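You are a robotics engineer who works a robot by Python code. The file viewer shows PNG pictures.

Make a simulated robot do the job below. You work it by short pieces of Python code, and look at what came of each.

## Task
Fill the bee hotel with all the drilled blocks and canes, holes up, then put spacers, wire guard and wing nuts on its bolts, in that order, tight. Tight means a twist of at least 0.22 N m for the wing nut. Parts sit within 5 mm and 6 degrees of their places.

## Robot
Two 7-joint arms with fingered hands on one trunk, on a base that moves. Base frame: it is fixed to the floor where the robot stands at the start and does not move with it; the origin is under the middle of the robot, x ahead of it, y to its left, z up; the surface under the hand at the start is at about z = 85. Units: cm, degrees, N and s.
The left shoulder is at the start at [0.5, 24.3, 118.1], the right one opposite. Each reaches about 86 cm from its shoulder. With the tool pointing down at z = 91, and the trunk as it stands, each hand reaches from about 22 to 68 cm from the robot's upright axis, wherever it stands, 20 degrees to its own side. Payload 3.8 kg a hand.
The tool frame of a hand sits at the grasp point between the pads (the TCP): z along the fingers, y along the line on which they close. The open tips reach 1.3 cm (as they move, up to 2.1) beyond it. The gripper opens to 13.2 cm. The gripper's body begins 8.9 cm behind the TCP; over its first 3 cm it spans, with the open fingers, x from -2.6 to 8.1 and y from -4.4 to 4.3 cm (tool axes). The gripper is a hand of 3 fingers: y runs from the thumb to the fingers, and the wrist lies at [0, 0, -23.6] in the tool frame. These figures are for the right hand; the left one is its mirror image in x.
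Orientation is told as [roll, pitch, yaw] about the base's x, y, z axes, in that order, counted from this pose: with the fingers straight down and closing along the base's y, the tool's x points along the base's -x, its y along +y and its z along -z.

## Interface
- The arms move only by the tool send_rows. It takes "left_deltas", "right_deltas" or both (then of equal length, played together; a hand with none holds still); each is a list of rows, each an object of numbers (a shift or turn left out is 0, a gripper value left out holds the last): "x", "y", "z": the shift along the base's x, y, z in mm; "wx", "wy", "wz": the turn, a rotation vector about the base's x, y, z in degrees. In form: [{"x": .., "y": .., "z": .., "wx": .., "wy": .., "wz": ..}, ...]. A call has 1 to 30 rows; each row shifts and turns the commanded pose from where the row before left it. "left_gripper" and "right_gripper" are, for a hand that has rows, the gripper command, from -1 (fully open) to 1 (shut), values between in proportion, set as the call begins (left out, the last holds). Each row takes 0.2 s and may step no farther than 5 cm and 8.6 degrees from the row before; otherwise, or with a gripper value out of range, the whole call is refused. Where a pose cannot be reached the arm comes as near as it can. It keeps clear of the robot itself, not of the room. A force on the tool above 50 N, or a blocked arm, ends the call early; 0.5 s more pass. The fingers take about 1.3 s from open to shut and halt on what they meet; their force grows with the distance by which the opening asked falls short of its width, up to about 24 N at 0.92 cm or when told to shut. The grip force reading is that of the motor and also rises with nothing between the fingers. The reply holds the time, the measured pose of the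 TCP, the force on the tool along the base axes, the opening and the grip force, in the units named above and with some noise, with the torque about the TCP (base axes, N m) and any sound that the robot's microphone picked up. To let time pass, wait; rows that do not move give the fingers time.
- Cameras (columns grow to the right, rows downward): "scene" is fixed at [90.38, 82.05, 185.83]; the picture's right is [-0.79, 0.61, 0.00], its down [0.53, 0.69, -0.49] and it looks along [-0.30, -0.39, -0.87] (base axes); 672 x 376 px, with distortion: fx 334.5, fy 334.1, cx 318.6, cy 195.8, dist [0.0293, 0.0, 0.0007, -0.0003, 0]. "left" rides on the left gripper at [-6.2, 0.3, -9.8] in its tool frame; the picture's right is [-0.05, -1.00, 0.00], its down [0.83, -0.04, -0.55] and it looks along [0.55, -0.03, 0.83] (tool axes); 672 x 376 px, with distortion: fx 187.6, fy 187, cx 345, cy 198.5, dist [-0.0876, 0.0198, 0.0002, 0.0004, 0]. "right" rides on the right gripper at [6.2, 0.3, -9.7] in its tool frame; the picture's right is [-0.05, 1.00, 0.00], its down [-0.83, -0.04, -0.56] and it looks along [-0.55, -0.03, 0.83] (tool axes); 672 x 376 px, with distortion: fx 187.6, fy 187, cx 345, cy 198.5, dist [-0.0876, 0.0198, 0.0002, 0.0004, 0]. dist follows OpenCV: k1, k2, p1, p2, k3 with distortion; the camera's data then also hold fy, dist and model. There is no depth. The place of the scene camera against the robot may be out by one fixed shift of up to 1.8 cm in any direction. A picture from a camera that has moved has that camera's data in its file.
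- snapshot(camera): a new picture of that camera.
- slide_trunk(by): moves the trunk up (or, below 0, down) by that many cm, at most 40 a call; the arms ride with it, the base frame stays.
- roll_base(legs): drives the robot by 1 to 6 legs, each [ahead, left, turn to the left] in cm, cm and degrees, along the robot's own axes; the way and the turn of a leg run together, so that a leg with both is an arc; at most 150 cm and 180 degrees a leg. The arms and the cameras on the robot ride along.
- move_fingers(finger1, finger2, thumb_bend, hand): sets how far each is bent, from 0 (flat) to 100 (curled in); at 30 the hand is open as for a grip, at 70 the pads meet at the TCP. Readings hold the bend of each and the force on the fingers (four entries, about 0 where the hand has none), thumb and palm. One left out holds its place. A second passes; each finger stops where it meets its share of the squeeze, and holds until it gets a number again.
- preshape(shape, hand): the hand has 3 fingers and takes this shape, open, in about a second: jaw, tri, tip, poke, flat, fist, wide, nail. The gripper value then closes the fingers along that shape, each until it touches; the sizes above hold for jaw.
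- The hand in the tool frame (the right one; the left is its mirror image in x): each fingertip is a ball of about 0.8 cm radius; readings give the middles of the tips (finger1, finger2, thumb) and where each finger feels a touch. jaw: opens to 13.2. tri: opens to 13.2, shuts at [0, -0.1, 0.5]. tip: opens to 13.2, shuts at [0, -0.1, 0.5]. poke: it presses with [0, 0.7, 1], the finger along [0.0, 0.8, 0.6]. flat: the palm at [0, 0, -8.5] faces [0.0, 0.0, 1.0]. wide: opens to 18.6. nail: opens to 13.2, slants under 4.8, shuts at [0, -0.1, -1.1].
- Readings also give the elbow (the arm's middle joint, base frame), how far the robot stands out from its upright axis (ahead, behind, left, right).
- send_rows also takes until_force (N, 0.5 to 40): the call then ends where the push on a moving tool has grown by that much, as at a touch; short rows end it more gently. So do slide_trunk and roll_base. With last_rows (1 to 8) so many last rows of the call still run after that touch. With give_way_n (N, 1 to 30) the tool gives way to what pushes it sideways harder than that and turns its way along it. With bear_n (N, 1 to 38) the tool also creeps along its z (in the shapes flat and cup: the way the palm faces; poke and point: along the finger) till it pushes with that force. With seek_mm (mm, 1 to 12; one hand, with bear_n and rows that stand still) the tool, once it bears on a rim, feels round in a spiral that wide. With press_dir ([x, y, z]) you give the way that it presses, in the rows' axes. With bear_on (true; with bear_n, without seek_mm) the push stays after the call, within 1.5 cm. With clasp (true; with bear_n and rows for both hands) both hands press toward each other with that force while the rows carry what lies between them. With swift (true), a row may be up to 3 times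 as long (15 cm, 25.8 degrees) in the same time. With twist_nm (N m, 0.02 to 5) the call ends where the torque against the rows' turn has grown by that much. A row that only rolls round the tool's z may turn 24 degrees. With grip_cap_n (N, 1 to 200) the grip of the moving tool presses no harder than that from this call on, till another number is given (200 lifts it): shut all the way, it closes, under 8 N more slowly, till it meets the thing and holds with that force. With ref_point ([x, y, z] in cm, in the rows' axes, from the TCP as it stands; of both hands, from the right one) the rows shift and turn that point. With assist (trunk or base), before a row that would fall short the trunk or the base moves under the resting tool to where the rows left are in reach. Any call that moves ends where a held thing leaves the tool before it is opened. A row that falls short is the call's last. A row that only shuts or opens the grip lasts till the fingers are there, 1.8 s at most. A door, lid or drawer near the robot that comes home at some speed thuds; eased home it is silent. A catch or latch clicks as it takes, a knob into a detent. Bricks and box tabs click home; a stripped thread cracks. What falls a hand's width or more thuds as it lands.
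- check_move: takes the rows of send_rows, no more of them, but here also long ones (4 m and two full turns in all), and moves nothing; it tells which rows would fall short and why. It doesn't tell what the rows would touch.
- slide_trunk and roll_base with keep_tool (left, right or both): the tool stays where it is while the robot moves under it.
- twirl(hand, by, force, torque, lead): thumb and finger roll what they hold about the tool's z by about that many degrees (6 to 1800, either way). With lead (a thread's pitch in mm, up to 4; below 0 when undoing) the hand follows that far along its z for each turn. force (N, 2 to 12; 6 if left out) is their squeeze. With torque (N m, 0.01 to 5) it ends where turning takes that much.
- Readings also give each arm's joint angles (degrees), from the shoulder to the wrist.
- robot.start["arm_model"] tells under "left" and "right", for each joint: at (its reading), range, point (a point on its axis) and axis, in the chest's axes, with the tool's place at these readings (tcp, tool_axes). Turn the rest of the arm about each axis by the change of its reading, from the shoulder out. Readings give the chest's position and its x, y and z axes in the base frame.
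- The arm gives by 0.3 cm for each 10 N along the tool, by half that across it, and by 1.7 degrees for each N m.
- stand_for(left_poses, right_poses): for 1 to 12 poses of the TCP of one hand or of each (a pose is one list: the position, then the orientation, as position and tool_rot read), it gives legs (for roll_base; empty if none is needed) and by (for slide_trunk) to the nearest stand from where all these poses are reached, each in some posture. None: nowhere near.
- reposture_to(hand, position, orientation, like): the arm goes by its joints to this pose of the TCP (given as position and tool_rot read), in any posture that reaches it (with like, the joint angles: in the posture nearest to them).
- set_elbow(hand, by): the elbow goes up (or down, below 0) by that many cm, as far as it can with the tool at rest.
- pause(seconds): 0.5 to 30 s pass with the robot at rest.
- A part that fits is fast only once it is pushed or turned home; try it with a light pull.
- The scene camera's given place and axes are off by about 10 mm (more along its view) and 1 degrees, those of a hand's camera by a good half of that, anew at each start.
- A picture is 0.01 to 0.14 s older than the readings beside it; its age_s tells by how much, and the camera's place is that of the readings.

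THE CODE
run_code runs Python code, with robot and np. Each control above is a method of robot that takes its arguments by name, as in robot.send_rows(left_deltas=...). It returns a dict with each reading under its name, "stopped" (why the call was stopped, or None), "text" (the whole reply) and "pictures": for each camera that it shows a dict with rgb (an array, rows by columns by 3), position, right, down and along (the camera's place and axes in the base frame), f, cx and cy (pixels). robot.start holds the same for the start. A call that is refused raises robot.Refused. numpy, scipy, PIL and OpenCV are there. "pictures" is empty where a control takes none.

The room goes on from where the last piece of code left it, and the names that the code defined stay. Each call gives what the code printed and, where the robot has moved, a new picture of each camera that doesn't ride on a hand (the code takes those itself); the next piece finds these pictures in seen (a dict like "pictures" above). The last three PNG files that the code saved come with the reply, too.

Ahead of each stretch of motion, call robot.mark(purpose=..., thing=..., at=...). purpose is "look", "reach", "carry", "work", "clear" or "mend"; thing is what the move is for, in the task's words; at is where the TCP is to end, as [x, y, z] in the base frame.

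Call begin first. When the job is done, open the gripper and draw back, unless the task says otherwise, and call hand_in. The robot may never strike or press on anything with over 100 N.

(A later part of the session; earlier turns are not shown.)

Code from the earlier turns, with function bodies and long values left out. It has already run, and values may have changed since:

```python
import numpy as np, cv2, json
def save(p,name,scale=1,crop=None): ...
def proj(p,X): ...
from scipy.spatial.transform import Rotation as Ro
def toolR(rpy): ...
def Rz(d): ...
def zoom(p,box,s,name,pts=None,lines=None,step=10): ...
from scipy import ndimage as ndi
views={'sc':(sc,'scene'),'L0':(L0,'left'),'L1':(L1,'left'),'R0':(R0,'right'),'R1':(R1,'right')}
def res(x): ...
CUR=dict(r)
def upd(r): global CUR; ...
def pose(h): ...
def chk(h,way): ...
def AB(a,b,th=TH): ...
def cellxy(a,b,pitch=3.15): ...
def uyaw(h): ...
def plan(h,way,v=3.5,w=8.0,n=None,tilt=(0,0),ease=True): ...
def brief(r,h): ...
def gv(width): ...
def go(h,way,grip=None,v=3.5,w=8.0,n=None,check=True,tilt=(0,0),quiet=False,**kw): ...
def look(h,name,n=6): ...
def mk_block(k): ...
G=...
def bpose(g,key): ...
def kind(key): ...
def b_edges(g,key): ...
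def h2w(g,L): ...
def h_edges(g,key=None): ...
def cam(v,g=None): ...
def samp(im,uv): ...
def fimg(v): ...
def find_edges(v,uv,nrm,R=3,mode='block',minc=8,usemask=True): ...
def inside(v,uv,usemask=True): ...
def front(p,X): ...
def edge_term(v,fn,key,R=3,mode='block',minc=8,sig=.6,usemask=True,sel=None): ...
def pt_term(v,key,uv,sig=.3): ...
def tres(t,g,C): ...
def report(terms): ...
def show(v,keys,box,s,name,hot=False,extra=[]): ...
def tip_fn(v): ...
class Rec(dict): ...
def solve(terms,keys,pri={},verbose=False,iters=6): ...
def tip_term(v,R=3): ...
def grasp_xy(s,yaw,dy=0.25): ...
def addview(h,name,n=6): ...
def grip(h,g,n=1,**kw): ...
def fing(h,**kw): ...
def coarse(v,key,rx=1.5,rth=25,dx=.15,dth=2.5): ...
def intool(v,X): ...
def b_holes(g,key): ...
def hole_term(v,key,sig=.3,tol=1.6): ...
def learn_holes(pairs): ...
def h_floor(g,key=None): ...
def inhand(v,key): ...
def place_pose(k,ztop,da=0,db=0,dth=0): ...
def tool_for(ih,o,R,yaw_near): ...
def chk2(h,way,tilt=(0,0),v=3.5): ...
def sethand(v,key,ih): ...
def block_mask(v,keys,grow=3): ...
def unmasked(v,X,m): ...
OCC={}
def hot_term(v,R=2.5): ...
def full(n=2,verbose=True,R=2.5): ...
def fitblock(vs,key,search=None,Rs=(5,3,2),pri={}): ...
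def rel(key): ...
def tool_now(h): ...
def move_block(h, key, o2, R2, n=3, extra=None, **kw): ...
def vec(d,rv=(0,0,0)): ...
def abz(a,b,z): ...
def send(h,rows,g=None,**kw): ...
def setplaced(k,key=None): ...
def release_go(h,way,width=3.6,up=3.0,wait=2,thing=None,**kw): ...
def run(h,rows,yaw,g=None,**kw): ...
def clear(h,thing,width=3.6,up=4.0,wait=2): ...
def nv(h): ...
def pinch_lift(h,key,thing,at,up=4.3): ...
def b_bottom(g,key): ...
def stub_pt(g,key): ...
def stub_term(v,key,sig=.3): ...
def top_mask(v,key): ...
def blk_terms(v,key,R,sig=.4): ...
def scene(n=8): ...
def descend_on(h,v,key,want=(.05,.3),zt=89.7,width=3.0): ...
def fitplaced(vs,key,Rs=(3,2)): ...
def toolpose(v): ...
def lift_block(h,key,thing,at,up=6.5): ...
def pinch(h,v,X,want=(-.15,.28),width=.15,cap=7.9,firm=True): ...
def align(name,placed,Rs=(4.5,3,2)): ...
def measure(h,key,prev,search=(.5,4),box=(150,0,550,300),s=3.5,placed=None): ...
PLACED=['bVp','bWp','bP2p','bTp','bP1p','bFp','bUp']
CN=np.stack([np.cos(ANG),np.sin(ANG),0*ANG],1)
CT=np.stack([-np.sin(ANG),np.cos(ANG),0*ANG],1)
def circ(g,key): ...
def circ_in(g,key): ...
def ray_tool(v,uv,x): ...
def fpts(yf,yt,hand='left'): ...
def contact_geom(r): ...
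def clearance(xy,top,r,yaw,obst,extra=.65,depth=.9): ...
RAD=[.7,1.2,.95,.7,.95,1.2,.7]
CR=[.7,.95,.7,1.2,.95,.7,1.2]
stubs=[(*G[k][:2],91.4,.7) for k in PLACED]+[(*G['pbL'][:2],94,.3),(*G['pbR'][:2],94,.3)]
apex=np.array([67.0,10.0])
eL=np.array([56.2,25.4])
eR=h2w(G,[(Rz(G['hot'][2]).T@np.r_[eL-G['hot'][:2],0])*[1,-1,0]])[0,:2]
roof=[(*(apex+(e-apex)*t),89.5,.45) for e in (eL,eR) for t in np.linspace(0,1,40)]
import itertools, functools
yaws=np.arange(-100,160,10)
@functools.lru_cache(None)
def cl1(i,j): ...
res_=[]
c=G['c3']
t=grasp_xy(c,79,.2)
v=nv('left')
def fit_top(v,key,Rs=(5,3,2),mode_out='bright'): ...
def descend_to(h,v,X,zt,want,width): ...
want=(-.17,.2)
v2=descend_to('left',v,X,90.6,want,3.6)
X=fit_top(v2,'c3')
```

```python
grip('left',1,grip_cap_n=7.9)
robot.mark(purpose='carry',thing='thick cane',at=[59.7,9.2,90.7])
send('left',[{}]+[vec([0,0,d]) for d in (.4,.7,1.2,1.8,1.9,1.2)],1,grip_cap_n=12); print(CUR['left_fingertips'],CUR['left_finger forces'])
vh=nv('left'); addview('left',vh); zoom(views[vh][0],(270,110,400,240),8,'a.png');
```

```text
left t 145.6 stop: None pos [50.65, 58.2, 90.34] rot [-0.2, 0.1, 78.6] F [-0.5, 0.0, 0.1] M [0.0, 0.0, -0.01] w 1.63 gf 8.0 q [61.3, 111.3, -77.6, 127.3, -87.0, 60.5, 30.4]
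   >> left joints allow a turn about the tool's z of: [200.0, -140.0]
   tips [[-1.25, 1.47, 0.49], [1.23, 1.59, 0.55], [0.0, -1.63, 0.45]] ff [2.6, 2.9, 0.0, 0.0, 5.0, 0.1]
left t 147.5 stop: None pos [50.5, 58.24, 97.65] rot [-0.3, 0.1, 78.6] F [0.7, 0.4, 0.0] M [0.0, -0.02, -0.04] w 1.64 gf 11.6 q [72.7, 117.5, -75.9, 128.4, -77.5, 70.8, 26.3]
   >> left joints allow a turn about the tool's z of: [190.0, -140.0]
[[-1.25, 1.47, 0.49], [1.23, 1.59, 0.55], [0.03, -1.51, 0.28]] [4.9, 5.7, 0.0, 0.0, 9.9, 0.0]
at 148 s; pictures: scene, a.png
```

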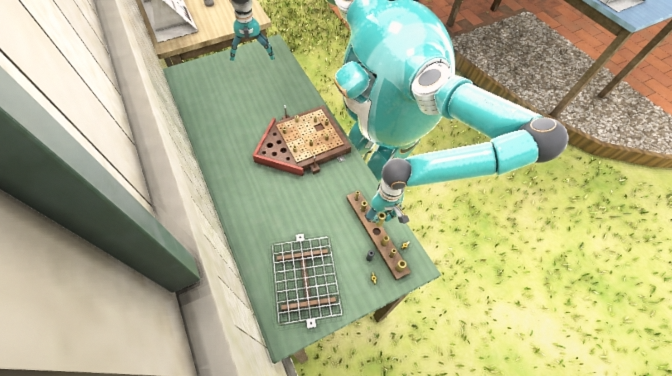

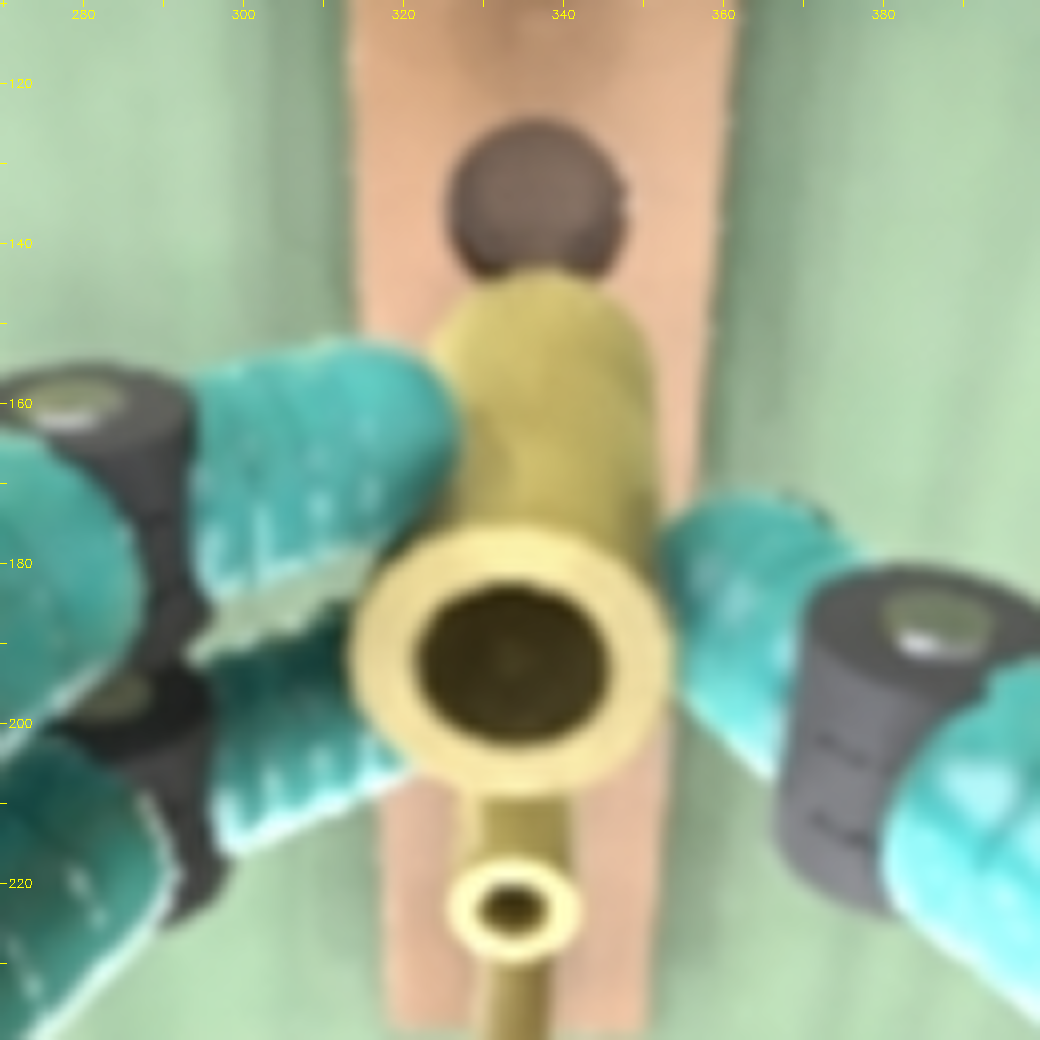

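```python
G['L']=np.array([5.5])
def cy_frame(g,key):
    q=g[key]; return q[:3],Ro.from_rotvec(np.radians([q[3],q[4],0])).as_matrix()
CY={}   # key -> (r, r_in, length key)
def cy_top(g,key):
    o,R=cy_frame(g,key); return o+CN@R.T*CY[key][0],CT@R.T,CN@R.T
def cy_in(g,key):
    o,R=cy_frame(g,key); return o+CN@R.T*CY[key][1],CT@R.T,CN@R.T
A2=np.linspace(0,2*np.pi,48,endpoint=False); CN2=np.stack([np.cos(A2),np.sin(A2),0*A2],1); CT2=np.stack([-np.sin(A2),np.cos(A2),0*A2],1)
def cy_bot(g,key):
    o,R=cy_frame(g,key); return o-R[:,2]*g[CY[key][2]][0]+CN2@R.T*CY[key][0],CT2@R.T,CN2@R.T
def cy_bottom(g,key):
    o,R=cy_frame(g,key); return o-R[:,2]*g[CY[key][2]][0]
def cy_side(v,lo=.25):
    c=cam(v)['position']
    def fn(g,key):
        o,R=cy_frame(g,key); r=CY[key][0]; d=(c-o)@R; ph=np.arctan2(d[1],d[0]); al=np.arccos(min(1,r/np.hypot(d[0],d[1]))); X=[];N=[]
        for s_ in (-1,1):
            n=R@np.array([np.cos(ph+s_*al),np.sin(ph+s_*al),0])
            for t in np.linspace(lo,.97,12): X.append(o+n*r-R[:,2]*t*g[CY[key][2]][0]); N.append(n)
        return np.array(X),np.tile(R[:,2],(24,1)),np.array(N)
    return fn
def cy_terms(v,key,R,light=True):
    tt=[]
    if views[v][1]!='scene':
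        t=edge_term(v,cy_top,key,R,'bright' if light else 'any',8 if light else 5,.6,usemask=False); t['key']='top'; tt.append(t)
        t=edge_term(v,cy_in,key,R,'dark',12 if light else 6,.3,usemask=False); t['key']='in'; tt.append(t)
    X,Tg,N=cy_bot(G,key); sel=((cam(v)['position']-X)*N).sum(1)>0
    t=edge_term(v,cy_bot,key,R,'any',4,.5,sel=sel,usemask=light); t['key']='bot'; tt.append(t)
    t=edge_term(v,cy_side(v),key,R,'any',4,.5,usemask=light); t['key']='side'; tt.append(t)
    return tt
def fit_cy(vs,key,Rs=(5,3,2),free=(),pri={},light=True):
    for R in Rs:
        tt=[t for v in vs for t in cy_terms(v,key,R,light)]; solve(tt,[key]+list(free),pri,verbose=(R==Rs[-1]))
    report(tt); return tt
def show_cy(v,key,box,s,name,extra=None):
    X=[cy_top(G,key)[0],cy_in(G,key)[0][::2],cy_bot(G,key)[0][::2],cy_side(v)(G,key)[0][::2]]
    if extra is not None: X.append(extra)
    show(v,[],box,s,name,False,np.vstack(X))
P_,T=toolpose(vh); G['k']=np.r_[P_+T@[-.1,.2,-.85],0,0]; CY['k']=(1.21,.70,'L')
fit_cy([vh],'k',free=['L']); print(intool(vh,G['k'][:3]))
vs_=scene(12); show_cy(vs_,'k',(350,190,410,250),14,'b.png'); show_cy(vh,'k',(270,110,400,240),7,'a.png')
vr=nv('right'); addview('right',vr); q=proj(cam(vr),G['k'][:3]); print(q); show_cy(vr,'k',(q[0]-30,q[1]-35,q[0]+30,min(376,q[1]+20)),12,'c.png')
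```

```text
k [50.39 58.19 98.32 -0.34 -0.3 ] +- [0.01 0.03 0.04 0.54 0.16]
L [5.76] +- [0.2]
L49/top/e n23 0.55; L49/in/e n24 0.19; L49/bot/e n21 0.11; L49/side/e n9 0.16
[-0.08808887  0.16939874 -0.84260295]
[474.98086305 373.68930921]
at 148 s; pictures: b.png, a.png, c.png
```

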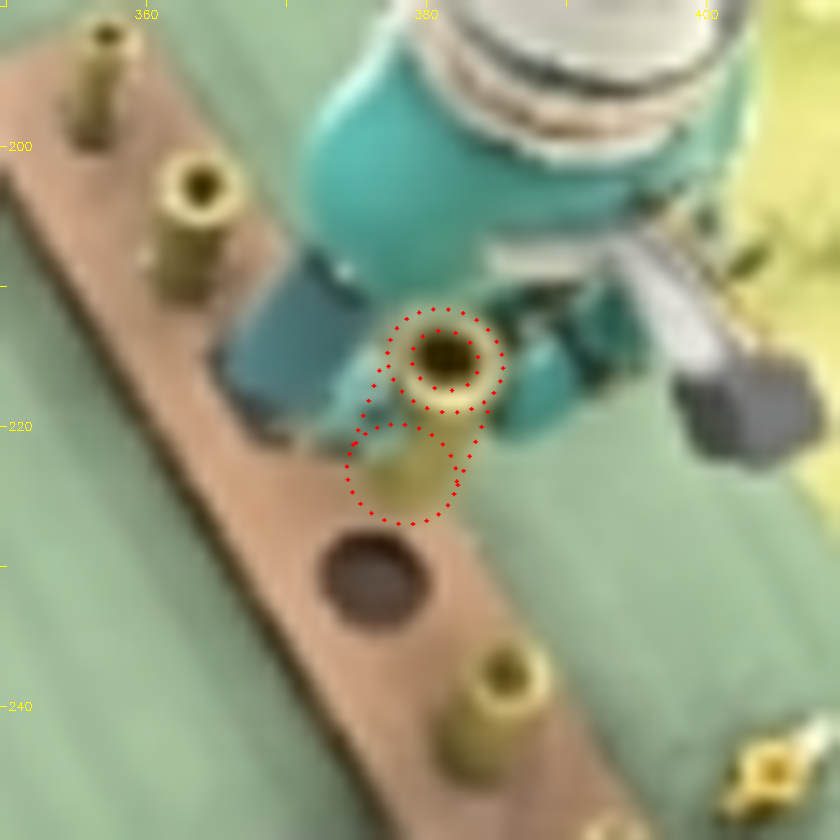

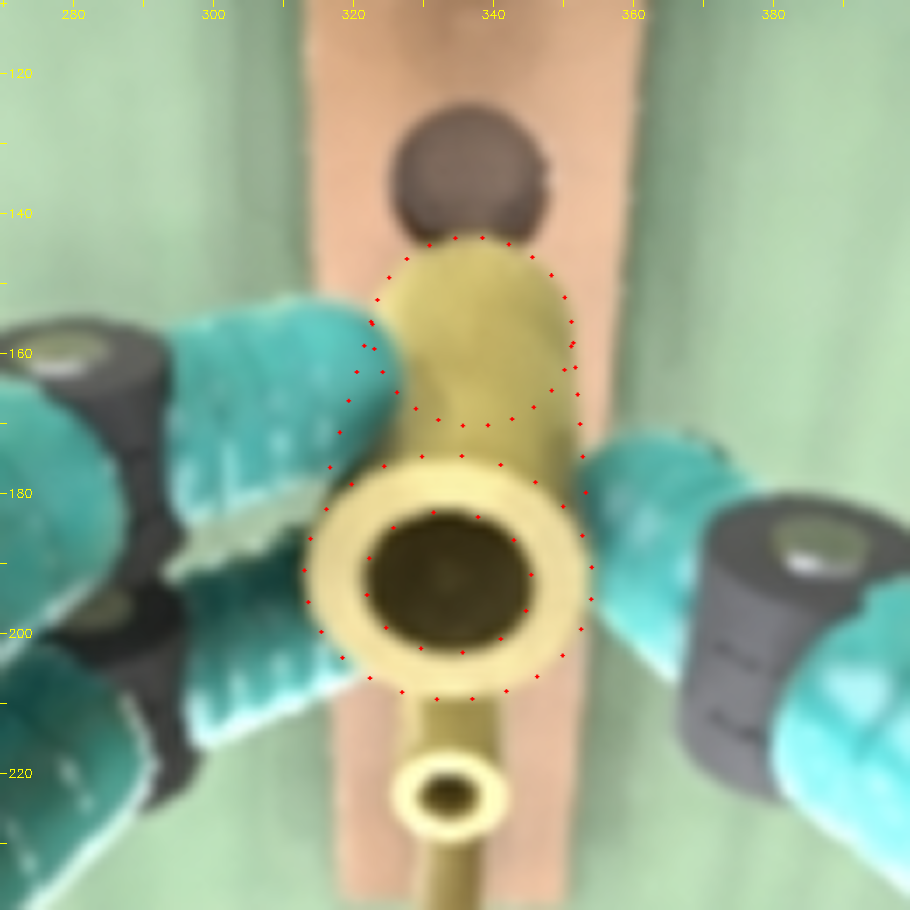

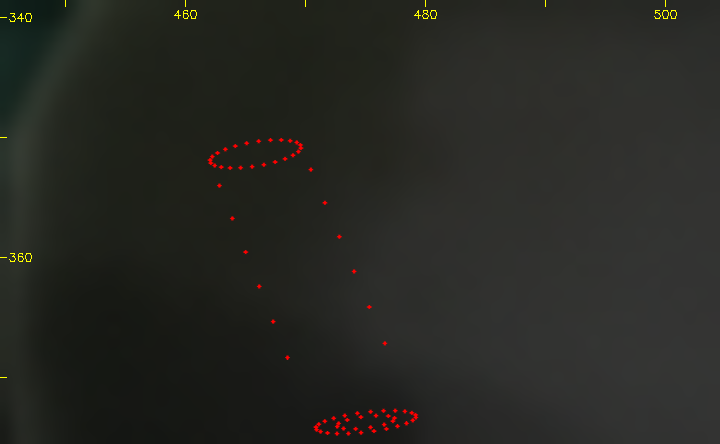

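```python
G['L']=np.array([5.65])
def cy_inhand(v,key):
    P_,T=toolpose(v); o,R=cy_frame(G,key); return T.T@(o-P_),T.T@R[:,2]
def cy_set(v,key,ih):
    P_,T=toolpose(v); o=P_+T@ih[0]; ax=T@ih[1]; rv=np.cross([0,0,1],ax); G[key]=np.r_[o,np.degrees(rv[:2])]
def cy_tool(ih,top,yaw):
    T=toolR([0,0,yaw]); ax=T@ih[1]; rv=np.cross(ax,[0,0,1]); T=Ro.from_rotvec(rv).as_matrix()@T
    return [*(np.array(top)-T@ih[0]),yaw],tuple(np.degrees(rv[:2]))
FILLED=[]
def cane_mask(v,key):
    m=np.zeros((376,672),np.uint8); p=cam(v)
    cv2.fillConvexPoly(m,cv2.convexHull(np.round(proj(p,np.vstack([cy_top(G,key)[0],cy_bot(G,key)[0]]))).astype(np.int32)),1)
    for i in FILLED:
        X=circ(G,'g%d'%i)[0]; X=np.vstack([X,X+[0,0,3.5]])
        if front(p,X).all(): cv2.fillConvexPoly(m,cv2.convexHull(np.round(proj(p,X)).astype(np.int32)),1)
    return ndi.binary_dilation(m,iterations=3)
def circ48(g,key):
    q=g[key]; return q[:3]+CN2*q[3],CT2,CN2
def measure_cane(prev,gi,h='left',key='k'):
    v=nv(h); ih=cy_inhand(prev,key); addview(h,v); cy_set(v,key,ih)
    fit_cy([v],key,Rs=(3,2)); ih=cy_inhand(v,key); m=cane_mask(v,key)
    for R in (4.5,3,2):
        tt=[edge_term(v,circ48,'g%d'%i,R,'dark',10,.4 if i==gi else .9,sel=unmasked(v,circ48(G,'g%d'%i)[0],m)) for i in range(7) if i not in FILLED]
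        tt+=[hole_term(v,k,1.2,R) for k in PLACED]
        solve(tt,['v'+v],verbose=(R==2))
    report(tt); cy_set(v,key,ih); fit_cy([v],key,Rs=(2,))
    b=cy_bottom(G,key); print('in hand',intool(v,G[key][:3]).round(2),'| bottom - hole',(b-G['g%d'%gi][:3]).round(2),'tilt',G[key][3:].round(1))
    show_cy(v,key,(270,100,410,240),7,'a.png',circ48(G,'g%d'%gi)[0][::2]); return v
fit_cy([vh],'k',Rs=(2,))
w_,tl=cy_tool(cy_inhand(vh,'k'),[*G['g5'][:2],88.4+5.65+.6],80); print(np.round(w_,2),tl)
go('left',[[56,45,99,79],[59.5,16,98.8,80],[w_[0],w_[1]+.4,96.8,80],w_],tilt=tl)
vh=measure_cane(vh,5)
vr=nv('right'); addview('right',vr); q=proj(cam(vr),G['k'][:3]); print(q); show_cy(vr,'k',(q[0]-40,q[1]-50,q[0]+40,min(376,q[1]+20)),12,'c.png',circ48(G,'g5')[0][::2])
```

```text
k [50.39 58.2  98.33 -0.05 -0.33] +- [0.01 0.02 0.04 0.18 0.14]
L49/top/e n23 0.54; L49/in/e n24 0.20; L49/bot/e n20 0.14; L49/side/e n9 0.14
[59.83  9.06 93.8  80.  ] (np.float64(-0.14940149182620385), np.float64(0.27321117574812626))
left t 151.2 stop: None pos [59.92, 8.81, 93.67] rot [0.2, 0.3, 80.1] F [0.0, 0.4, -0.9] M [-0.05, -0.03, 0.03] w 1.63 gf 12.0 q [95.0, 26.2, -77.2, 80.7, -88.9, 85.4, 74.2]
   >> left joints allow a turn about the tool's z of: [240.0, -100.0]
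k [59.67  8.83 94.44 -0.47 -0.23] +- [0.01 0.02 0.04 0.18 0.15]
L51/top/e n22 0.52; L51/in/e n24 0.19; L51/bot/e n21 0.10; L51/side/e n9 0.36
vL51 [-0.04  0.04  0.01  0.01 -0.04  0.03] +- [0.08 0.05 0.05 0.02 0.02 0.02]
L51/g0/e n48 0.40; L51/g1/e n48 0.14; L51/g2/e n34 0.18; L51/g3/e n3 0.23; L51/g4/e n42 0.29; L51/g5/e n18 0.19; L51/g6/e n47 0.16; L51/bVp/p n20 0.35; L51/bWp/p n34 0.38; L51/bP2p/p n4 1.36; L51/bTp/p n24 0.14; L51/bP1p/p n20 0.24; L51/bFp/p n16 0.48; L51/bUp/p n18 0.08
k [59.68  8.85 94.39 -0.43 -0.2 ] +- [0.01 0.02 0.04 0.18 0.15]
L51/top/e n22 0.52; L51/in/e n24 0.19; L51/bot/e n21 0.10; L51/side/e n9 0.36
in hand [-0.1   0.16 -0.84] | bottom - hole [ 0.01 -0.38  0.34] tilt [-0.4 -0.2]
[372.12565506 308.72300674]
at 151 s; pictures: scene, a.png, c.png
```

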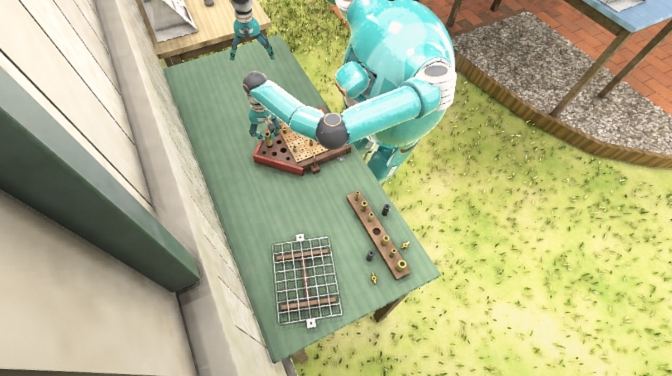

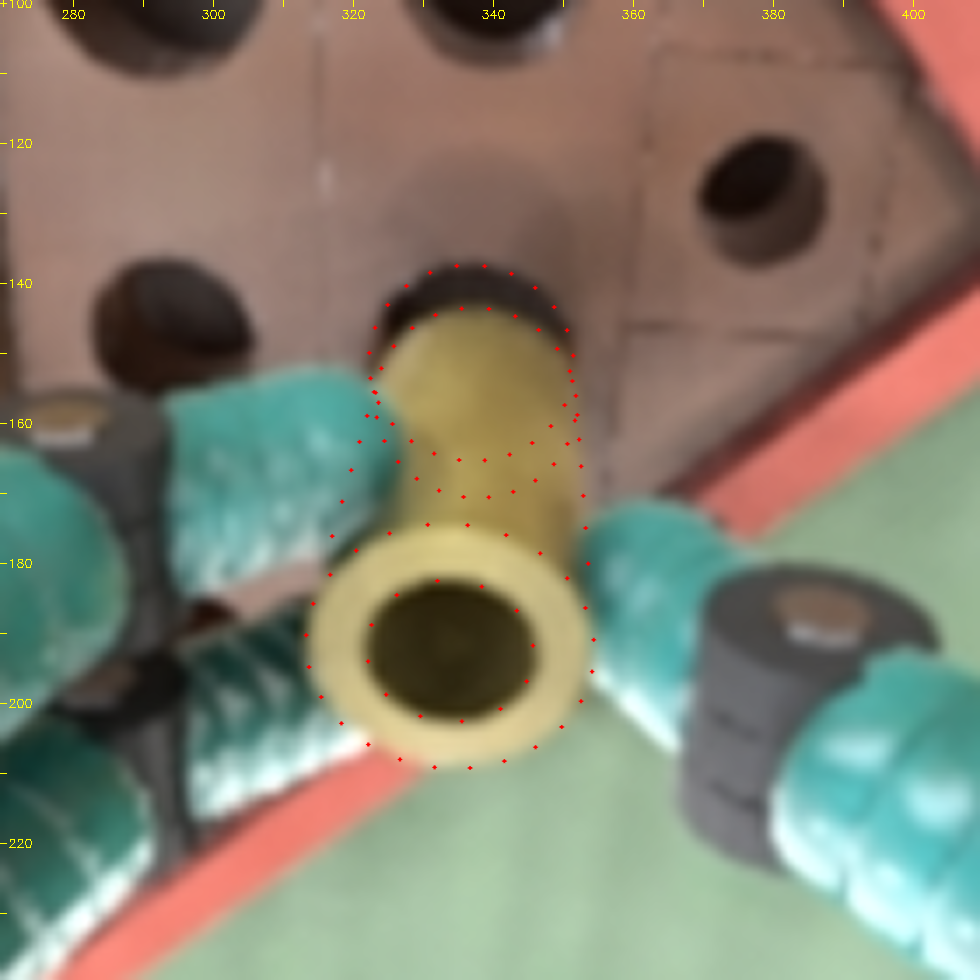

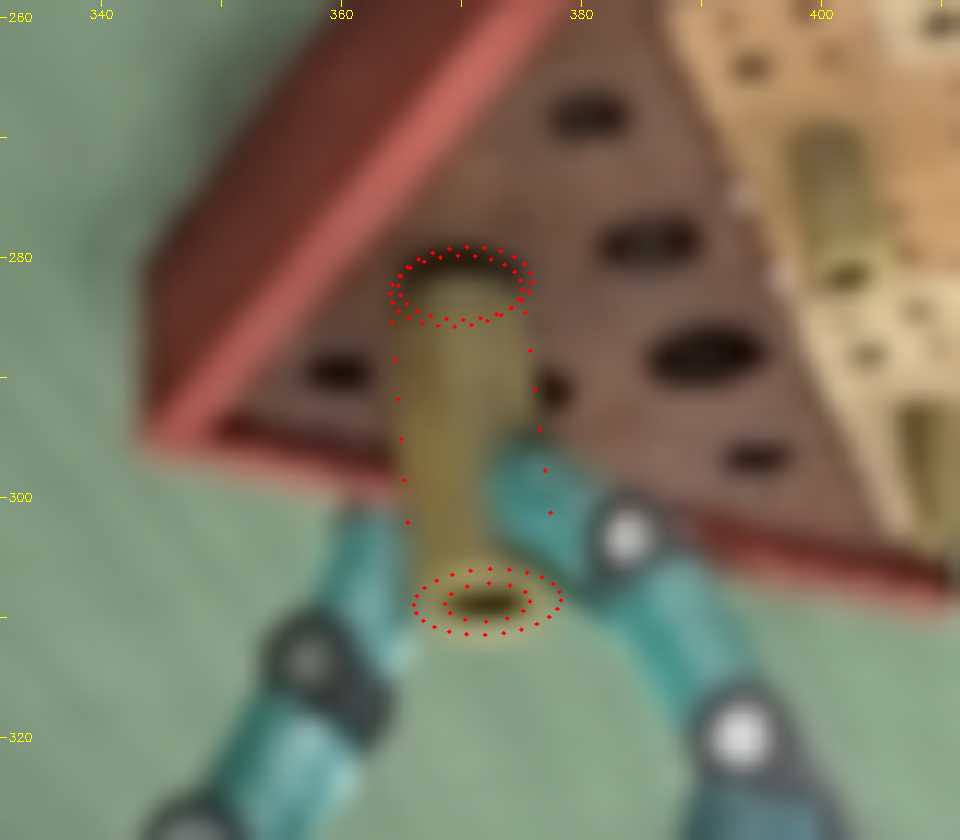

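```python
def align_gable(v,key,Rs=(3,2)):
    m=cane_mask(v,key)
    for R in Rs:
        tt=[edge_term(v,circ48,'g%d'%i,R,'dark',5,.9,sel=unmasked(v,circ48(G,'g%d'%i)[0],m)) for i in range(7) if i not in FILLED]+[hot_term(v,R)]
        solve(tt,['v'+v],verbose=(R==Rs[-1]))
    report(tt)
OCC[vr]=PLACED; align_gable(vr,'k')
def both(vl,vr,key,free=(),Rs=(2,2)):
    for R in Rs:
        tt=cy_terms(vl,key,R); X,Tg,N=cy_bot(G,key); sel=((cam(vr)['position']-X)*N).sum(1)/np.linalg.norm((cam(vr)['position']-X)[:,:2],axis=1)>.6
        t=edge_term(vr,cy_bot,key,R+.5,'bright',3,.5,sel=sel); t['key']='bot'; tt.append(t)
        t=edge_term(vr,cy_side(vr),key,R,'any',3,1.0); t['key']='side'; tt.append(t)
        solve(tt,[key]+list(free),verbose=True)
    report(tt)
both(vh,vr,'k',['L']); print((cy_bottom(G,'k')-G['g5'][:3]).round(2))
show_cy(vr,'k',(q[0]-40,q[1]-50,q[0]+40,min(376,q[1]+20)),12,'c.png',np.vstack([circ48(G,'g%d'%i)[0][::4] for i in range(7)]))
```

```text
vR52 [-0.01 -0.02  0.02  0.03  0.01 -0.02] +- [0.07 0.08 0.09 0.06 0.06 0.07]
R52/g0/e n48 0.14; R52/g1/e n48 0.33; R52/g2/e n48 0.22; R52/g3/e n48 0.18; R52/g4/e n6 0.65; R52/g6/e n30 0.18
k [59.69  8.88 94.45  0.47 -0.32] +- [0.01 0.02 0.03 0.27 0.16]
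L [5.31] +- [0.04]
k [59.69  8.88 94.45  0.49 -0.3 ] +- [0.01 0.02 0.03 0.27 0.16]
L [5.3] +- [0.05]
L51/top/e n21 0.58; L51/in/e n24 0.19; L51/bot/e n21 0.12; L51/side/e n9 0.27; R52/bot/e n14 0.11; R52/side/e n15 0.28
[ 0.03 -0.25  0.75]
at 151 s; pictures: c.png
```

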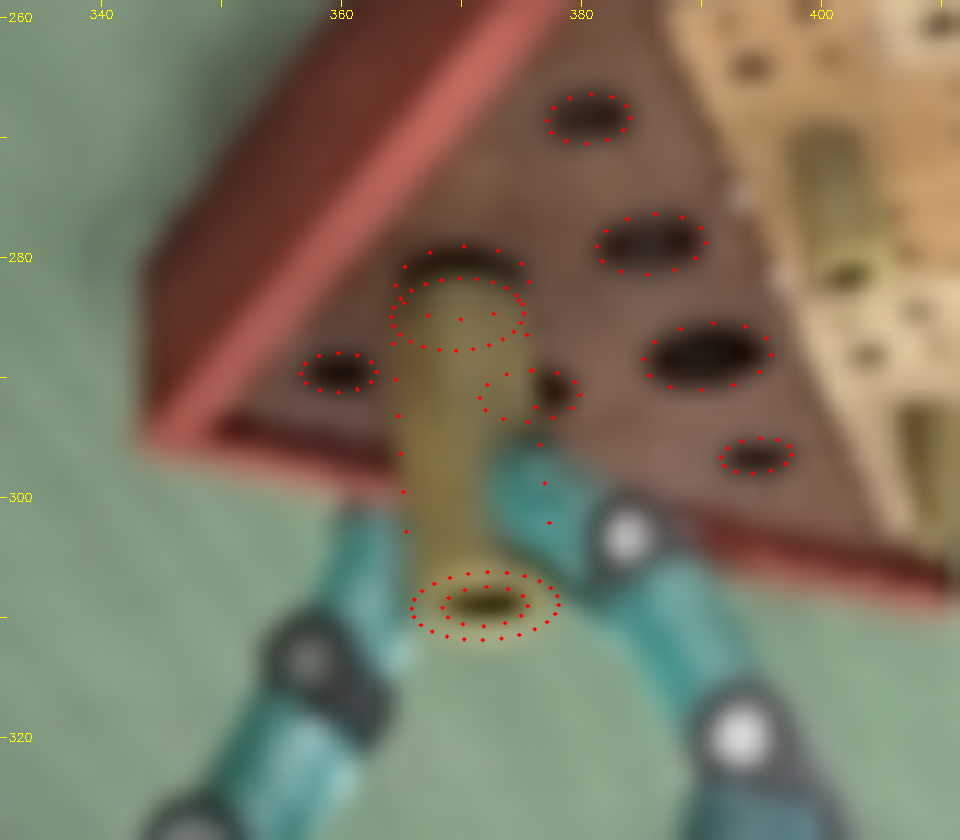

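```python
G['L']=np.array([5.35])
def move_cy(h,key,bot,n=2,level=True,extra=None,**kw):
    o,R=cy_frame(G,key); b=cy_bottom(G,key); rv=np.cross(R[:,2],[0,0,1]) if level else np.zeros(3)
    if np.degrees(np.linalg.norm(rv))<.7: rv=rv*0
    dR=Ro.from_rotvec(rv).as_matrix(); p,T=tool_now(h); d=(np.array(bot)+dR@(p-b)-p)
    rows=[vec(d/n,np.degrees(rv)/n) for i in range(n)]+(extra or [])
    return send(h,rows,**kw)
def measure2(prev,gi,key='k'):
    v=measure_cane(prev,gi); vr=nv('right'); addview('right',vr); OCC[vr]=PLACED
    q=proj(cam(vr),G[key][:3]); show_cy(vr,key,(q[0]-40,q[1]-50,q[0]+40,min(376,q[1]+20)),10,'c.png',np.vstack([circ48(G,'g%d'%i)[0][::4] for i in range(7)])); return v,vr
fit_cy([vh],'k',Rs=(2,))
move_cy('left','k',G['g5'][:3]+[0,0,.25])
vh,vr=measure2(vh,5)
```

```text
k [59.68  8.87 94.44  0.38 -0.31] +- [0.01 0.02 0.04 0.19 0.15]
L51/top/e n21 0.55; L51/in/e n24 0.20; L51/bot/e n21 0.09; L51/side/e n9 0.60
left t 151.9 stop: None pos [59.95, 9.47, 93.32] rot [0.2, 0.5, 80.3] F [0.0, -0.3, 0.4] M [-0.02, -0.06, 0.03] w 1.63 gf 12.2 q [94.6, 26.7, -77.4, 81.4, -89.3, 85.0, 74.3]
   >> left joints allow a turn about the tool's z of: [240.0, -100.0]
k [59.91  9.21 94.17  0.03 -0.36] +- [0.01 0.02 0.04 0.19 0.16]
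L53/top/e n21 0.46; L53/in/e n24 0.21; L53/bot/e n20 0.28; L53/side/e n9 0.44
vL53 [-0.04  0.05  0.09 -0.18 -0.06  0.11] +- [0.08 0.05 0.05 0.02 0.02 0.02]
L53/g0/e n48 0.46; L53/g1/e n48 0.12; L53/g2/e n22 0.19; L53/g3/e n8 0.93; L53/g4/e n48 0.21; L53/g6/e n48 0.18; L53/bVp/p n20 0.35; L53/bWp/p n34 0.32; L53/bTp/p n26 0.17; L53/bP1p/p n18 0.18; L53/bFp/p n16 0.41; L53/bUp/p n18 0.13
k [59.72  9.23 94.04  0.08 -0.28] +- [0.01 0.02 0.04 0.19 0.16]
L53/top/e n21 0.46; L53/in/e n24 0.21; L53/bot/e n20 0.28; L53/side/e n9 0.37
in hand [-0.11  0.16 -0.86] | bottom - hole [0.07 0.05 0.3 ] tilt [ 0.1 -0.3]
at 152 s; pictures: scene, a.png, c.png
```

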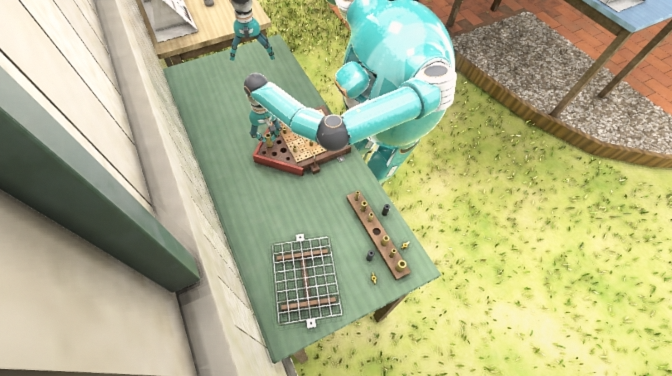

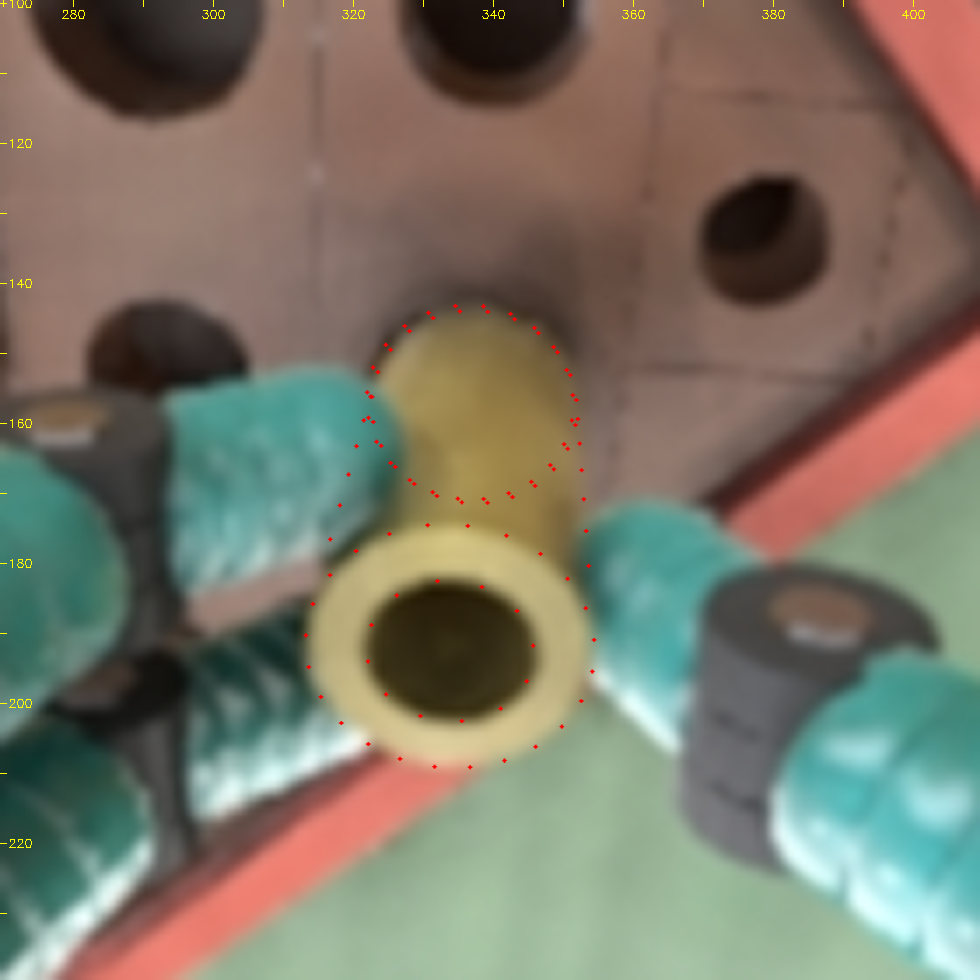

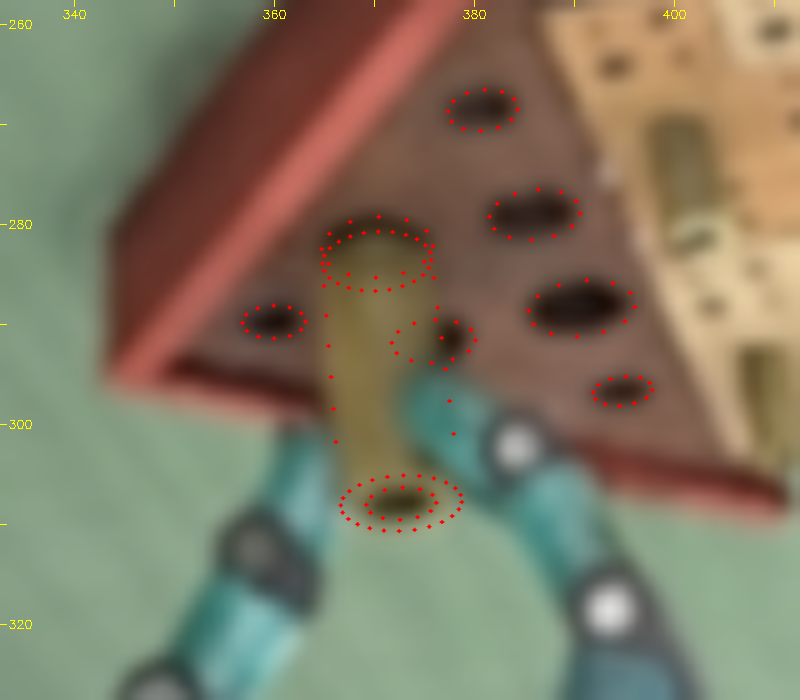

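```python
def insert_rows(d0,total):
    rows=[vec([d0[0],d0[1],-.08]),vec([0,0,-.17]),vec([0,0,-.2]),vec([0,0,-.3])]; rem=total-.75; n=int(np.ceil(rem/.45))
    return rows+[vec([0,0,-rem/n])]*n
send('left',insert_rows([-.06,-.04],2.75),until_force=3)
vh,vr=measure2(vh,5)
```

```text
left t 154.5 stop: stopped in row 9 (left hand): the force on the tool changed by as much as was asked; the commanded pose now lies on the row's line, as far along as the tool got pos [59.82, 9.23, 90.89] rot [0.2, 0.3, 80.1] F [-0.3, 0.1, 0.7] M [0.01, -0.04, -0.01] w 1.64 gf 12.2 q [92.6, 25.8, -78.8, 80.9, -91.1, 83.0, 74.3]
   >> left joints allow a turn about the tool's z of: [240.0, -110.0]
   >> stopped in row 9 (left hand): the force on the tool changed by as much as was asked; the commanded pose now lies on the row's line, as far along as the tool got
k [59.71  9.08 91.59 -2.59  0.64] +- [0.01 0.02 0.04 0.25 0.18]
L55/top/e n22 0.54; L55/in/e n24 0.21; L55/bot/e n12 0.64; L55/side/e n8 0.21
vL55 [-0.02 -0.07  0.1  -0.09 -0.07 -0.01] +- [0.08 0.05 0.05 0.01 0.02 0.02]
L55/g0/e n34 0.51; L55/g1/e n48 0.26; L55/g2/e n11 0.37; L55/g4/e n47 0.38; L55/g6/e n45 0.27; L55/bVp/p n12 0.25; L55/bWp/p n32 0.44; L55/bTp/p n26 0.22; L55/bP1p/p n18 0.28; L55/bFp/p n12 0.46; L55/bUp/p n18 0.10
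k [59.65  9.15 91.56 -2.59  0.65] +- [0.01 0.02 0.04 0.25 0.18]
L55/top/e n23 0.57; L55/in/e n24 0.21; L55/bot/e n12 0.64; L55/side/e n8 0.22
in hand [-0.08  0.1  -0.83] | bottom - hole [-0.09 -0.27 -2.18] tilt [-2.6  0.6]
at 154 s; pictures: scene, a.png, c.png
```

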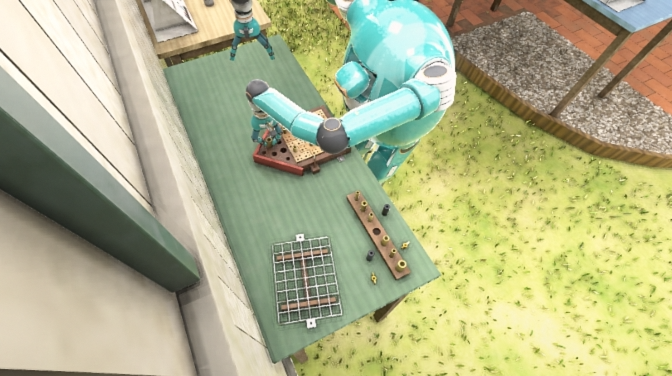

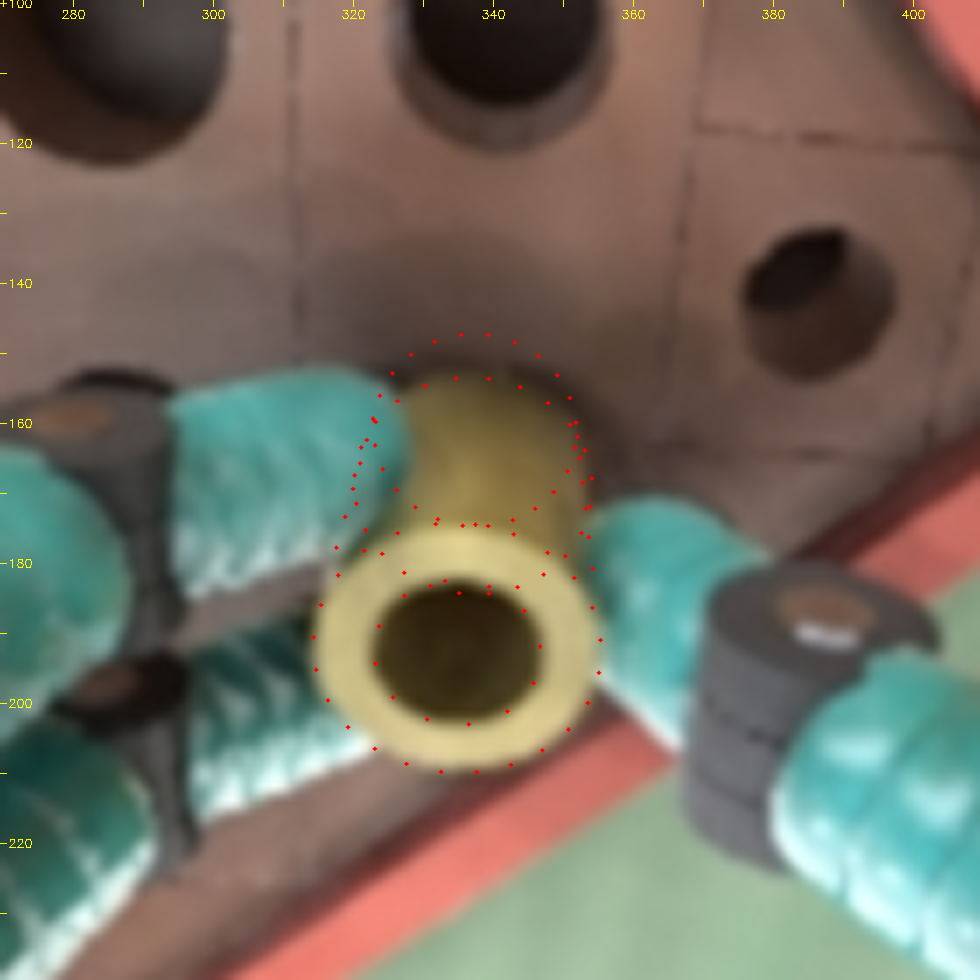

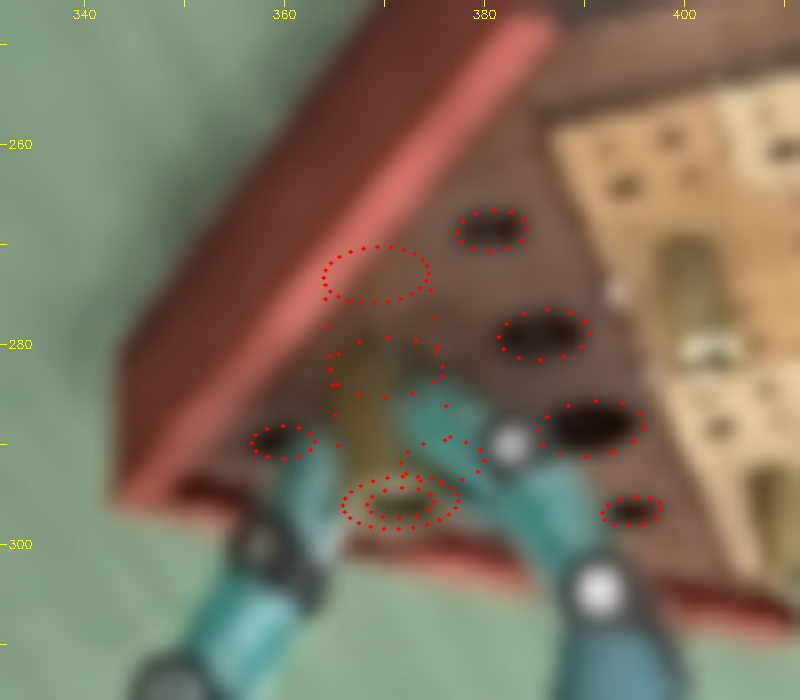

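```python
CW={.7:.4,.95:1.05,1.2:1.65}
def fetch_cane(ci,prev_r,via,yaw=79):
    h='left'; r=CR[ci]; key='c%d'%ci; nm={.7:'thin cane',.95:'medium cane',1.2:'thick cane'}[r]
    want=(-.16,{.7:.28,.95:.23,1.2:.19}[r]); t=grasp_xy(G[key],yaw,want[1])
    if prev_r: clear(h,'cane',width=CW[prev_r]+1.3,up=4)
    robot.mark(purpose='reach',thing=nm,at=[t[0],t[1],90.6])
    go(h,via+[[t[0],t[1],94.3,yaw]],grip=gv(CW[r]+2.4))
    v=nv(h); addview(h,v); X=fit_top(v,key); s=intool(v,X); print('hover',s.round(2),(X-G[key][:3]).round(2))
    if np.linalg.norm(X-G[key][:3])>.5: show(v,[],(200,0,500,376),3,'a.png',False,circ(G,key+'x')[0]); raise RuntimeError('cane not where expected')
    p,T=tool_now(h); v2=descend_to(h,v,X,p[2]-(s[2]+.45)+.08,want,CW[r]+1.8); X=fit_top(v2,key); print('at grip',intool(v2,X).round(2))
    return v2,X,want,nm
def take_cane(ci,gi,v2,X,want,nm):
    h='left'; r=CR[ci]; p,T=tool_now(h); s=intool(v2,X); d=T@np.array([s[0]-want[0],(s[1]-want[1])*.7,0]); d[2]=0
    rows=([vec(d)] if np.linalg.norm(d)>.08 else [])+[{}]*3
    send(h,rows,gv(.15) if r<.8 else 1,grip_cap_n=7.9); print(CUR['left_fingertips'],CUR['left_finger forces'])
    robot.mark(purpose='carry',thing=nm,at=[*G['g%d'%gi][:2],91.1])
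    send(h,[{}]*(2 if r<.8 else 1)+[vec([0,0,d]) for d in (.4,.7,1.2,1.8,1.9,1.2)],1,grip_cap_n=7.9 if r<.8 else 12); print(CUR['left_fingertips'],CUR['left_finger forces'])
    vh=nv(h); addview(h,vh); P_,T=toolpose(vh); G['k']=np.r_[P_+T@[want[0]+.05,want[1],s[2]],0,0]; CY['k']=(r+.01,r*.585,'L')
    fit_cy([vh],'k',Rs=(6,4,3,2)); print('in hand',intool(vh,G['k'][:3]).round(2)); show_cy(vh,'k',(280,120,390,230),8,'a.png'); return vh
G['L']=np.array([5.38]); FILLED=[5]
a_=fetch_cane(0,1.2,[[58,20,98,79],[52,40,97.5,79]])
vh=take_cane(0,0,*a_)
```

```text
left t 156.8 stop: None pos [59.82, 9.33, 94.87] rot [0.2, 0.3, 80.1] F [-0.5, 0.6, -0.1] M [-0.01, -0.01, 0.0] w 3.04 gf 0.1 q [95.8, 27.3, -76.6, 82.0, -88.2, 86.2, 74.6]
   >> left joints allow a turn about the tool's z of: [240.0, -100.0]
left t 159.7 stop: None pos [47.96, 45.04, 94.42] rot [0.0, -0.2, 79.2] F [-0.4, 0.3, 0.0] M [-0.01, 0.03, 0.0] w 3.01 gf 0.0 q [74.4, 97.4, -72.6, 141.5, -88.6, 74.7, 61.6]
   >> left joints allow a turn about the tool's z of: [230.0, -110.0]
hover [-0.17  0.24  3.26] [ 0.01 -0.09 -0.  ]
left t 160.7 stop: None pos [48.09, 45.06, 90.64] rot [0.1, -0.2, 79.2] F [0.2, -0.3, 0.6] M [-0.01, -0.02, 0.0] w 2.1 gf 0.1 q [69.7, 94.2, -75.1, 140.4, -95.7, 71.7, 63.5]
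   >> left joints allow a turn about the tool's z of: [230.0, -110.0]
at grip [-0.18  0.32 -0.43]
left t 162.5 stop: None pos [48.1, 45.07, 90.67] rot [0.1, -0.2, 79.2] F [0.5, 0.4, -0.6] M [0.0, -0.02, 0.03] w 0.37 gf 8.1 q [69.7, 94.2, -75.1, 140.4, -95.7, 71.8, 63.4]
   >> left joints allow a turn about the tool's z of: [230.0, -110.0]
[[-1.16, 0.68, 0.55], [1.21, 1.01, 0.49], [0.1, -0.98, 0.29]] [3.3, 5.0, 0.0, 0.1, 6.2, 0.0]
left t 164.5 stop: None pos [48.0, 44.98, 97.95] rot [0.0, -0.2, 79.2] F [0.3, 0.7, 0.4] M [0.03, -0.02, -0.01] w 0.37 gf 7.7 q [77.3, 99.3, -67.8, 141.3, -81.6, 78.8, 60.1]
   >> left joints allow a turn about the tool's z of: [230.0, -110.0]
[[-1.16, 0.68, 0.55], [1.21, 1.01, 0.49], [0.1, -0.98, 0.29]] [3.3, 5.0, 0.0, 0.0, 6.1, 0.0]
k [47.69 44.76 98.09  1.67 -2.57] +- [0.01 0.04 0.07 0.26 0.2 ]
L59/top/e n18 0.15; L59/in/e n24 0.04; L59/bot/e n18 0.40; L59/side/e n7 0.59
in hand [ 0.11  0.33 -0.32]
at 165 s; pictures: scene, a.png
```

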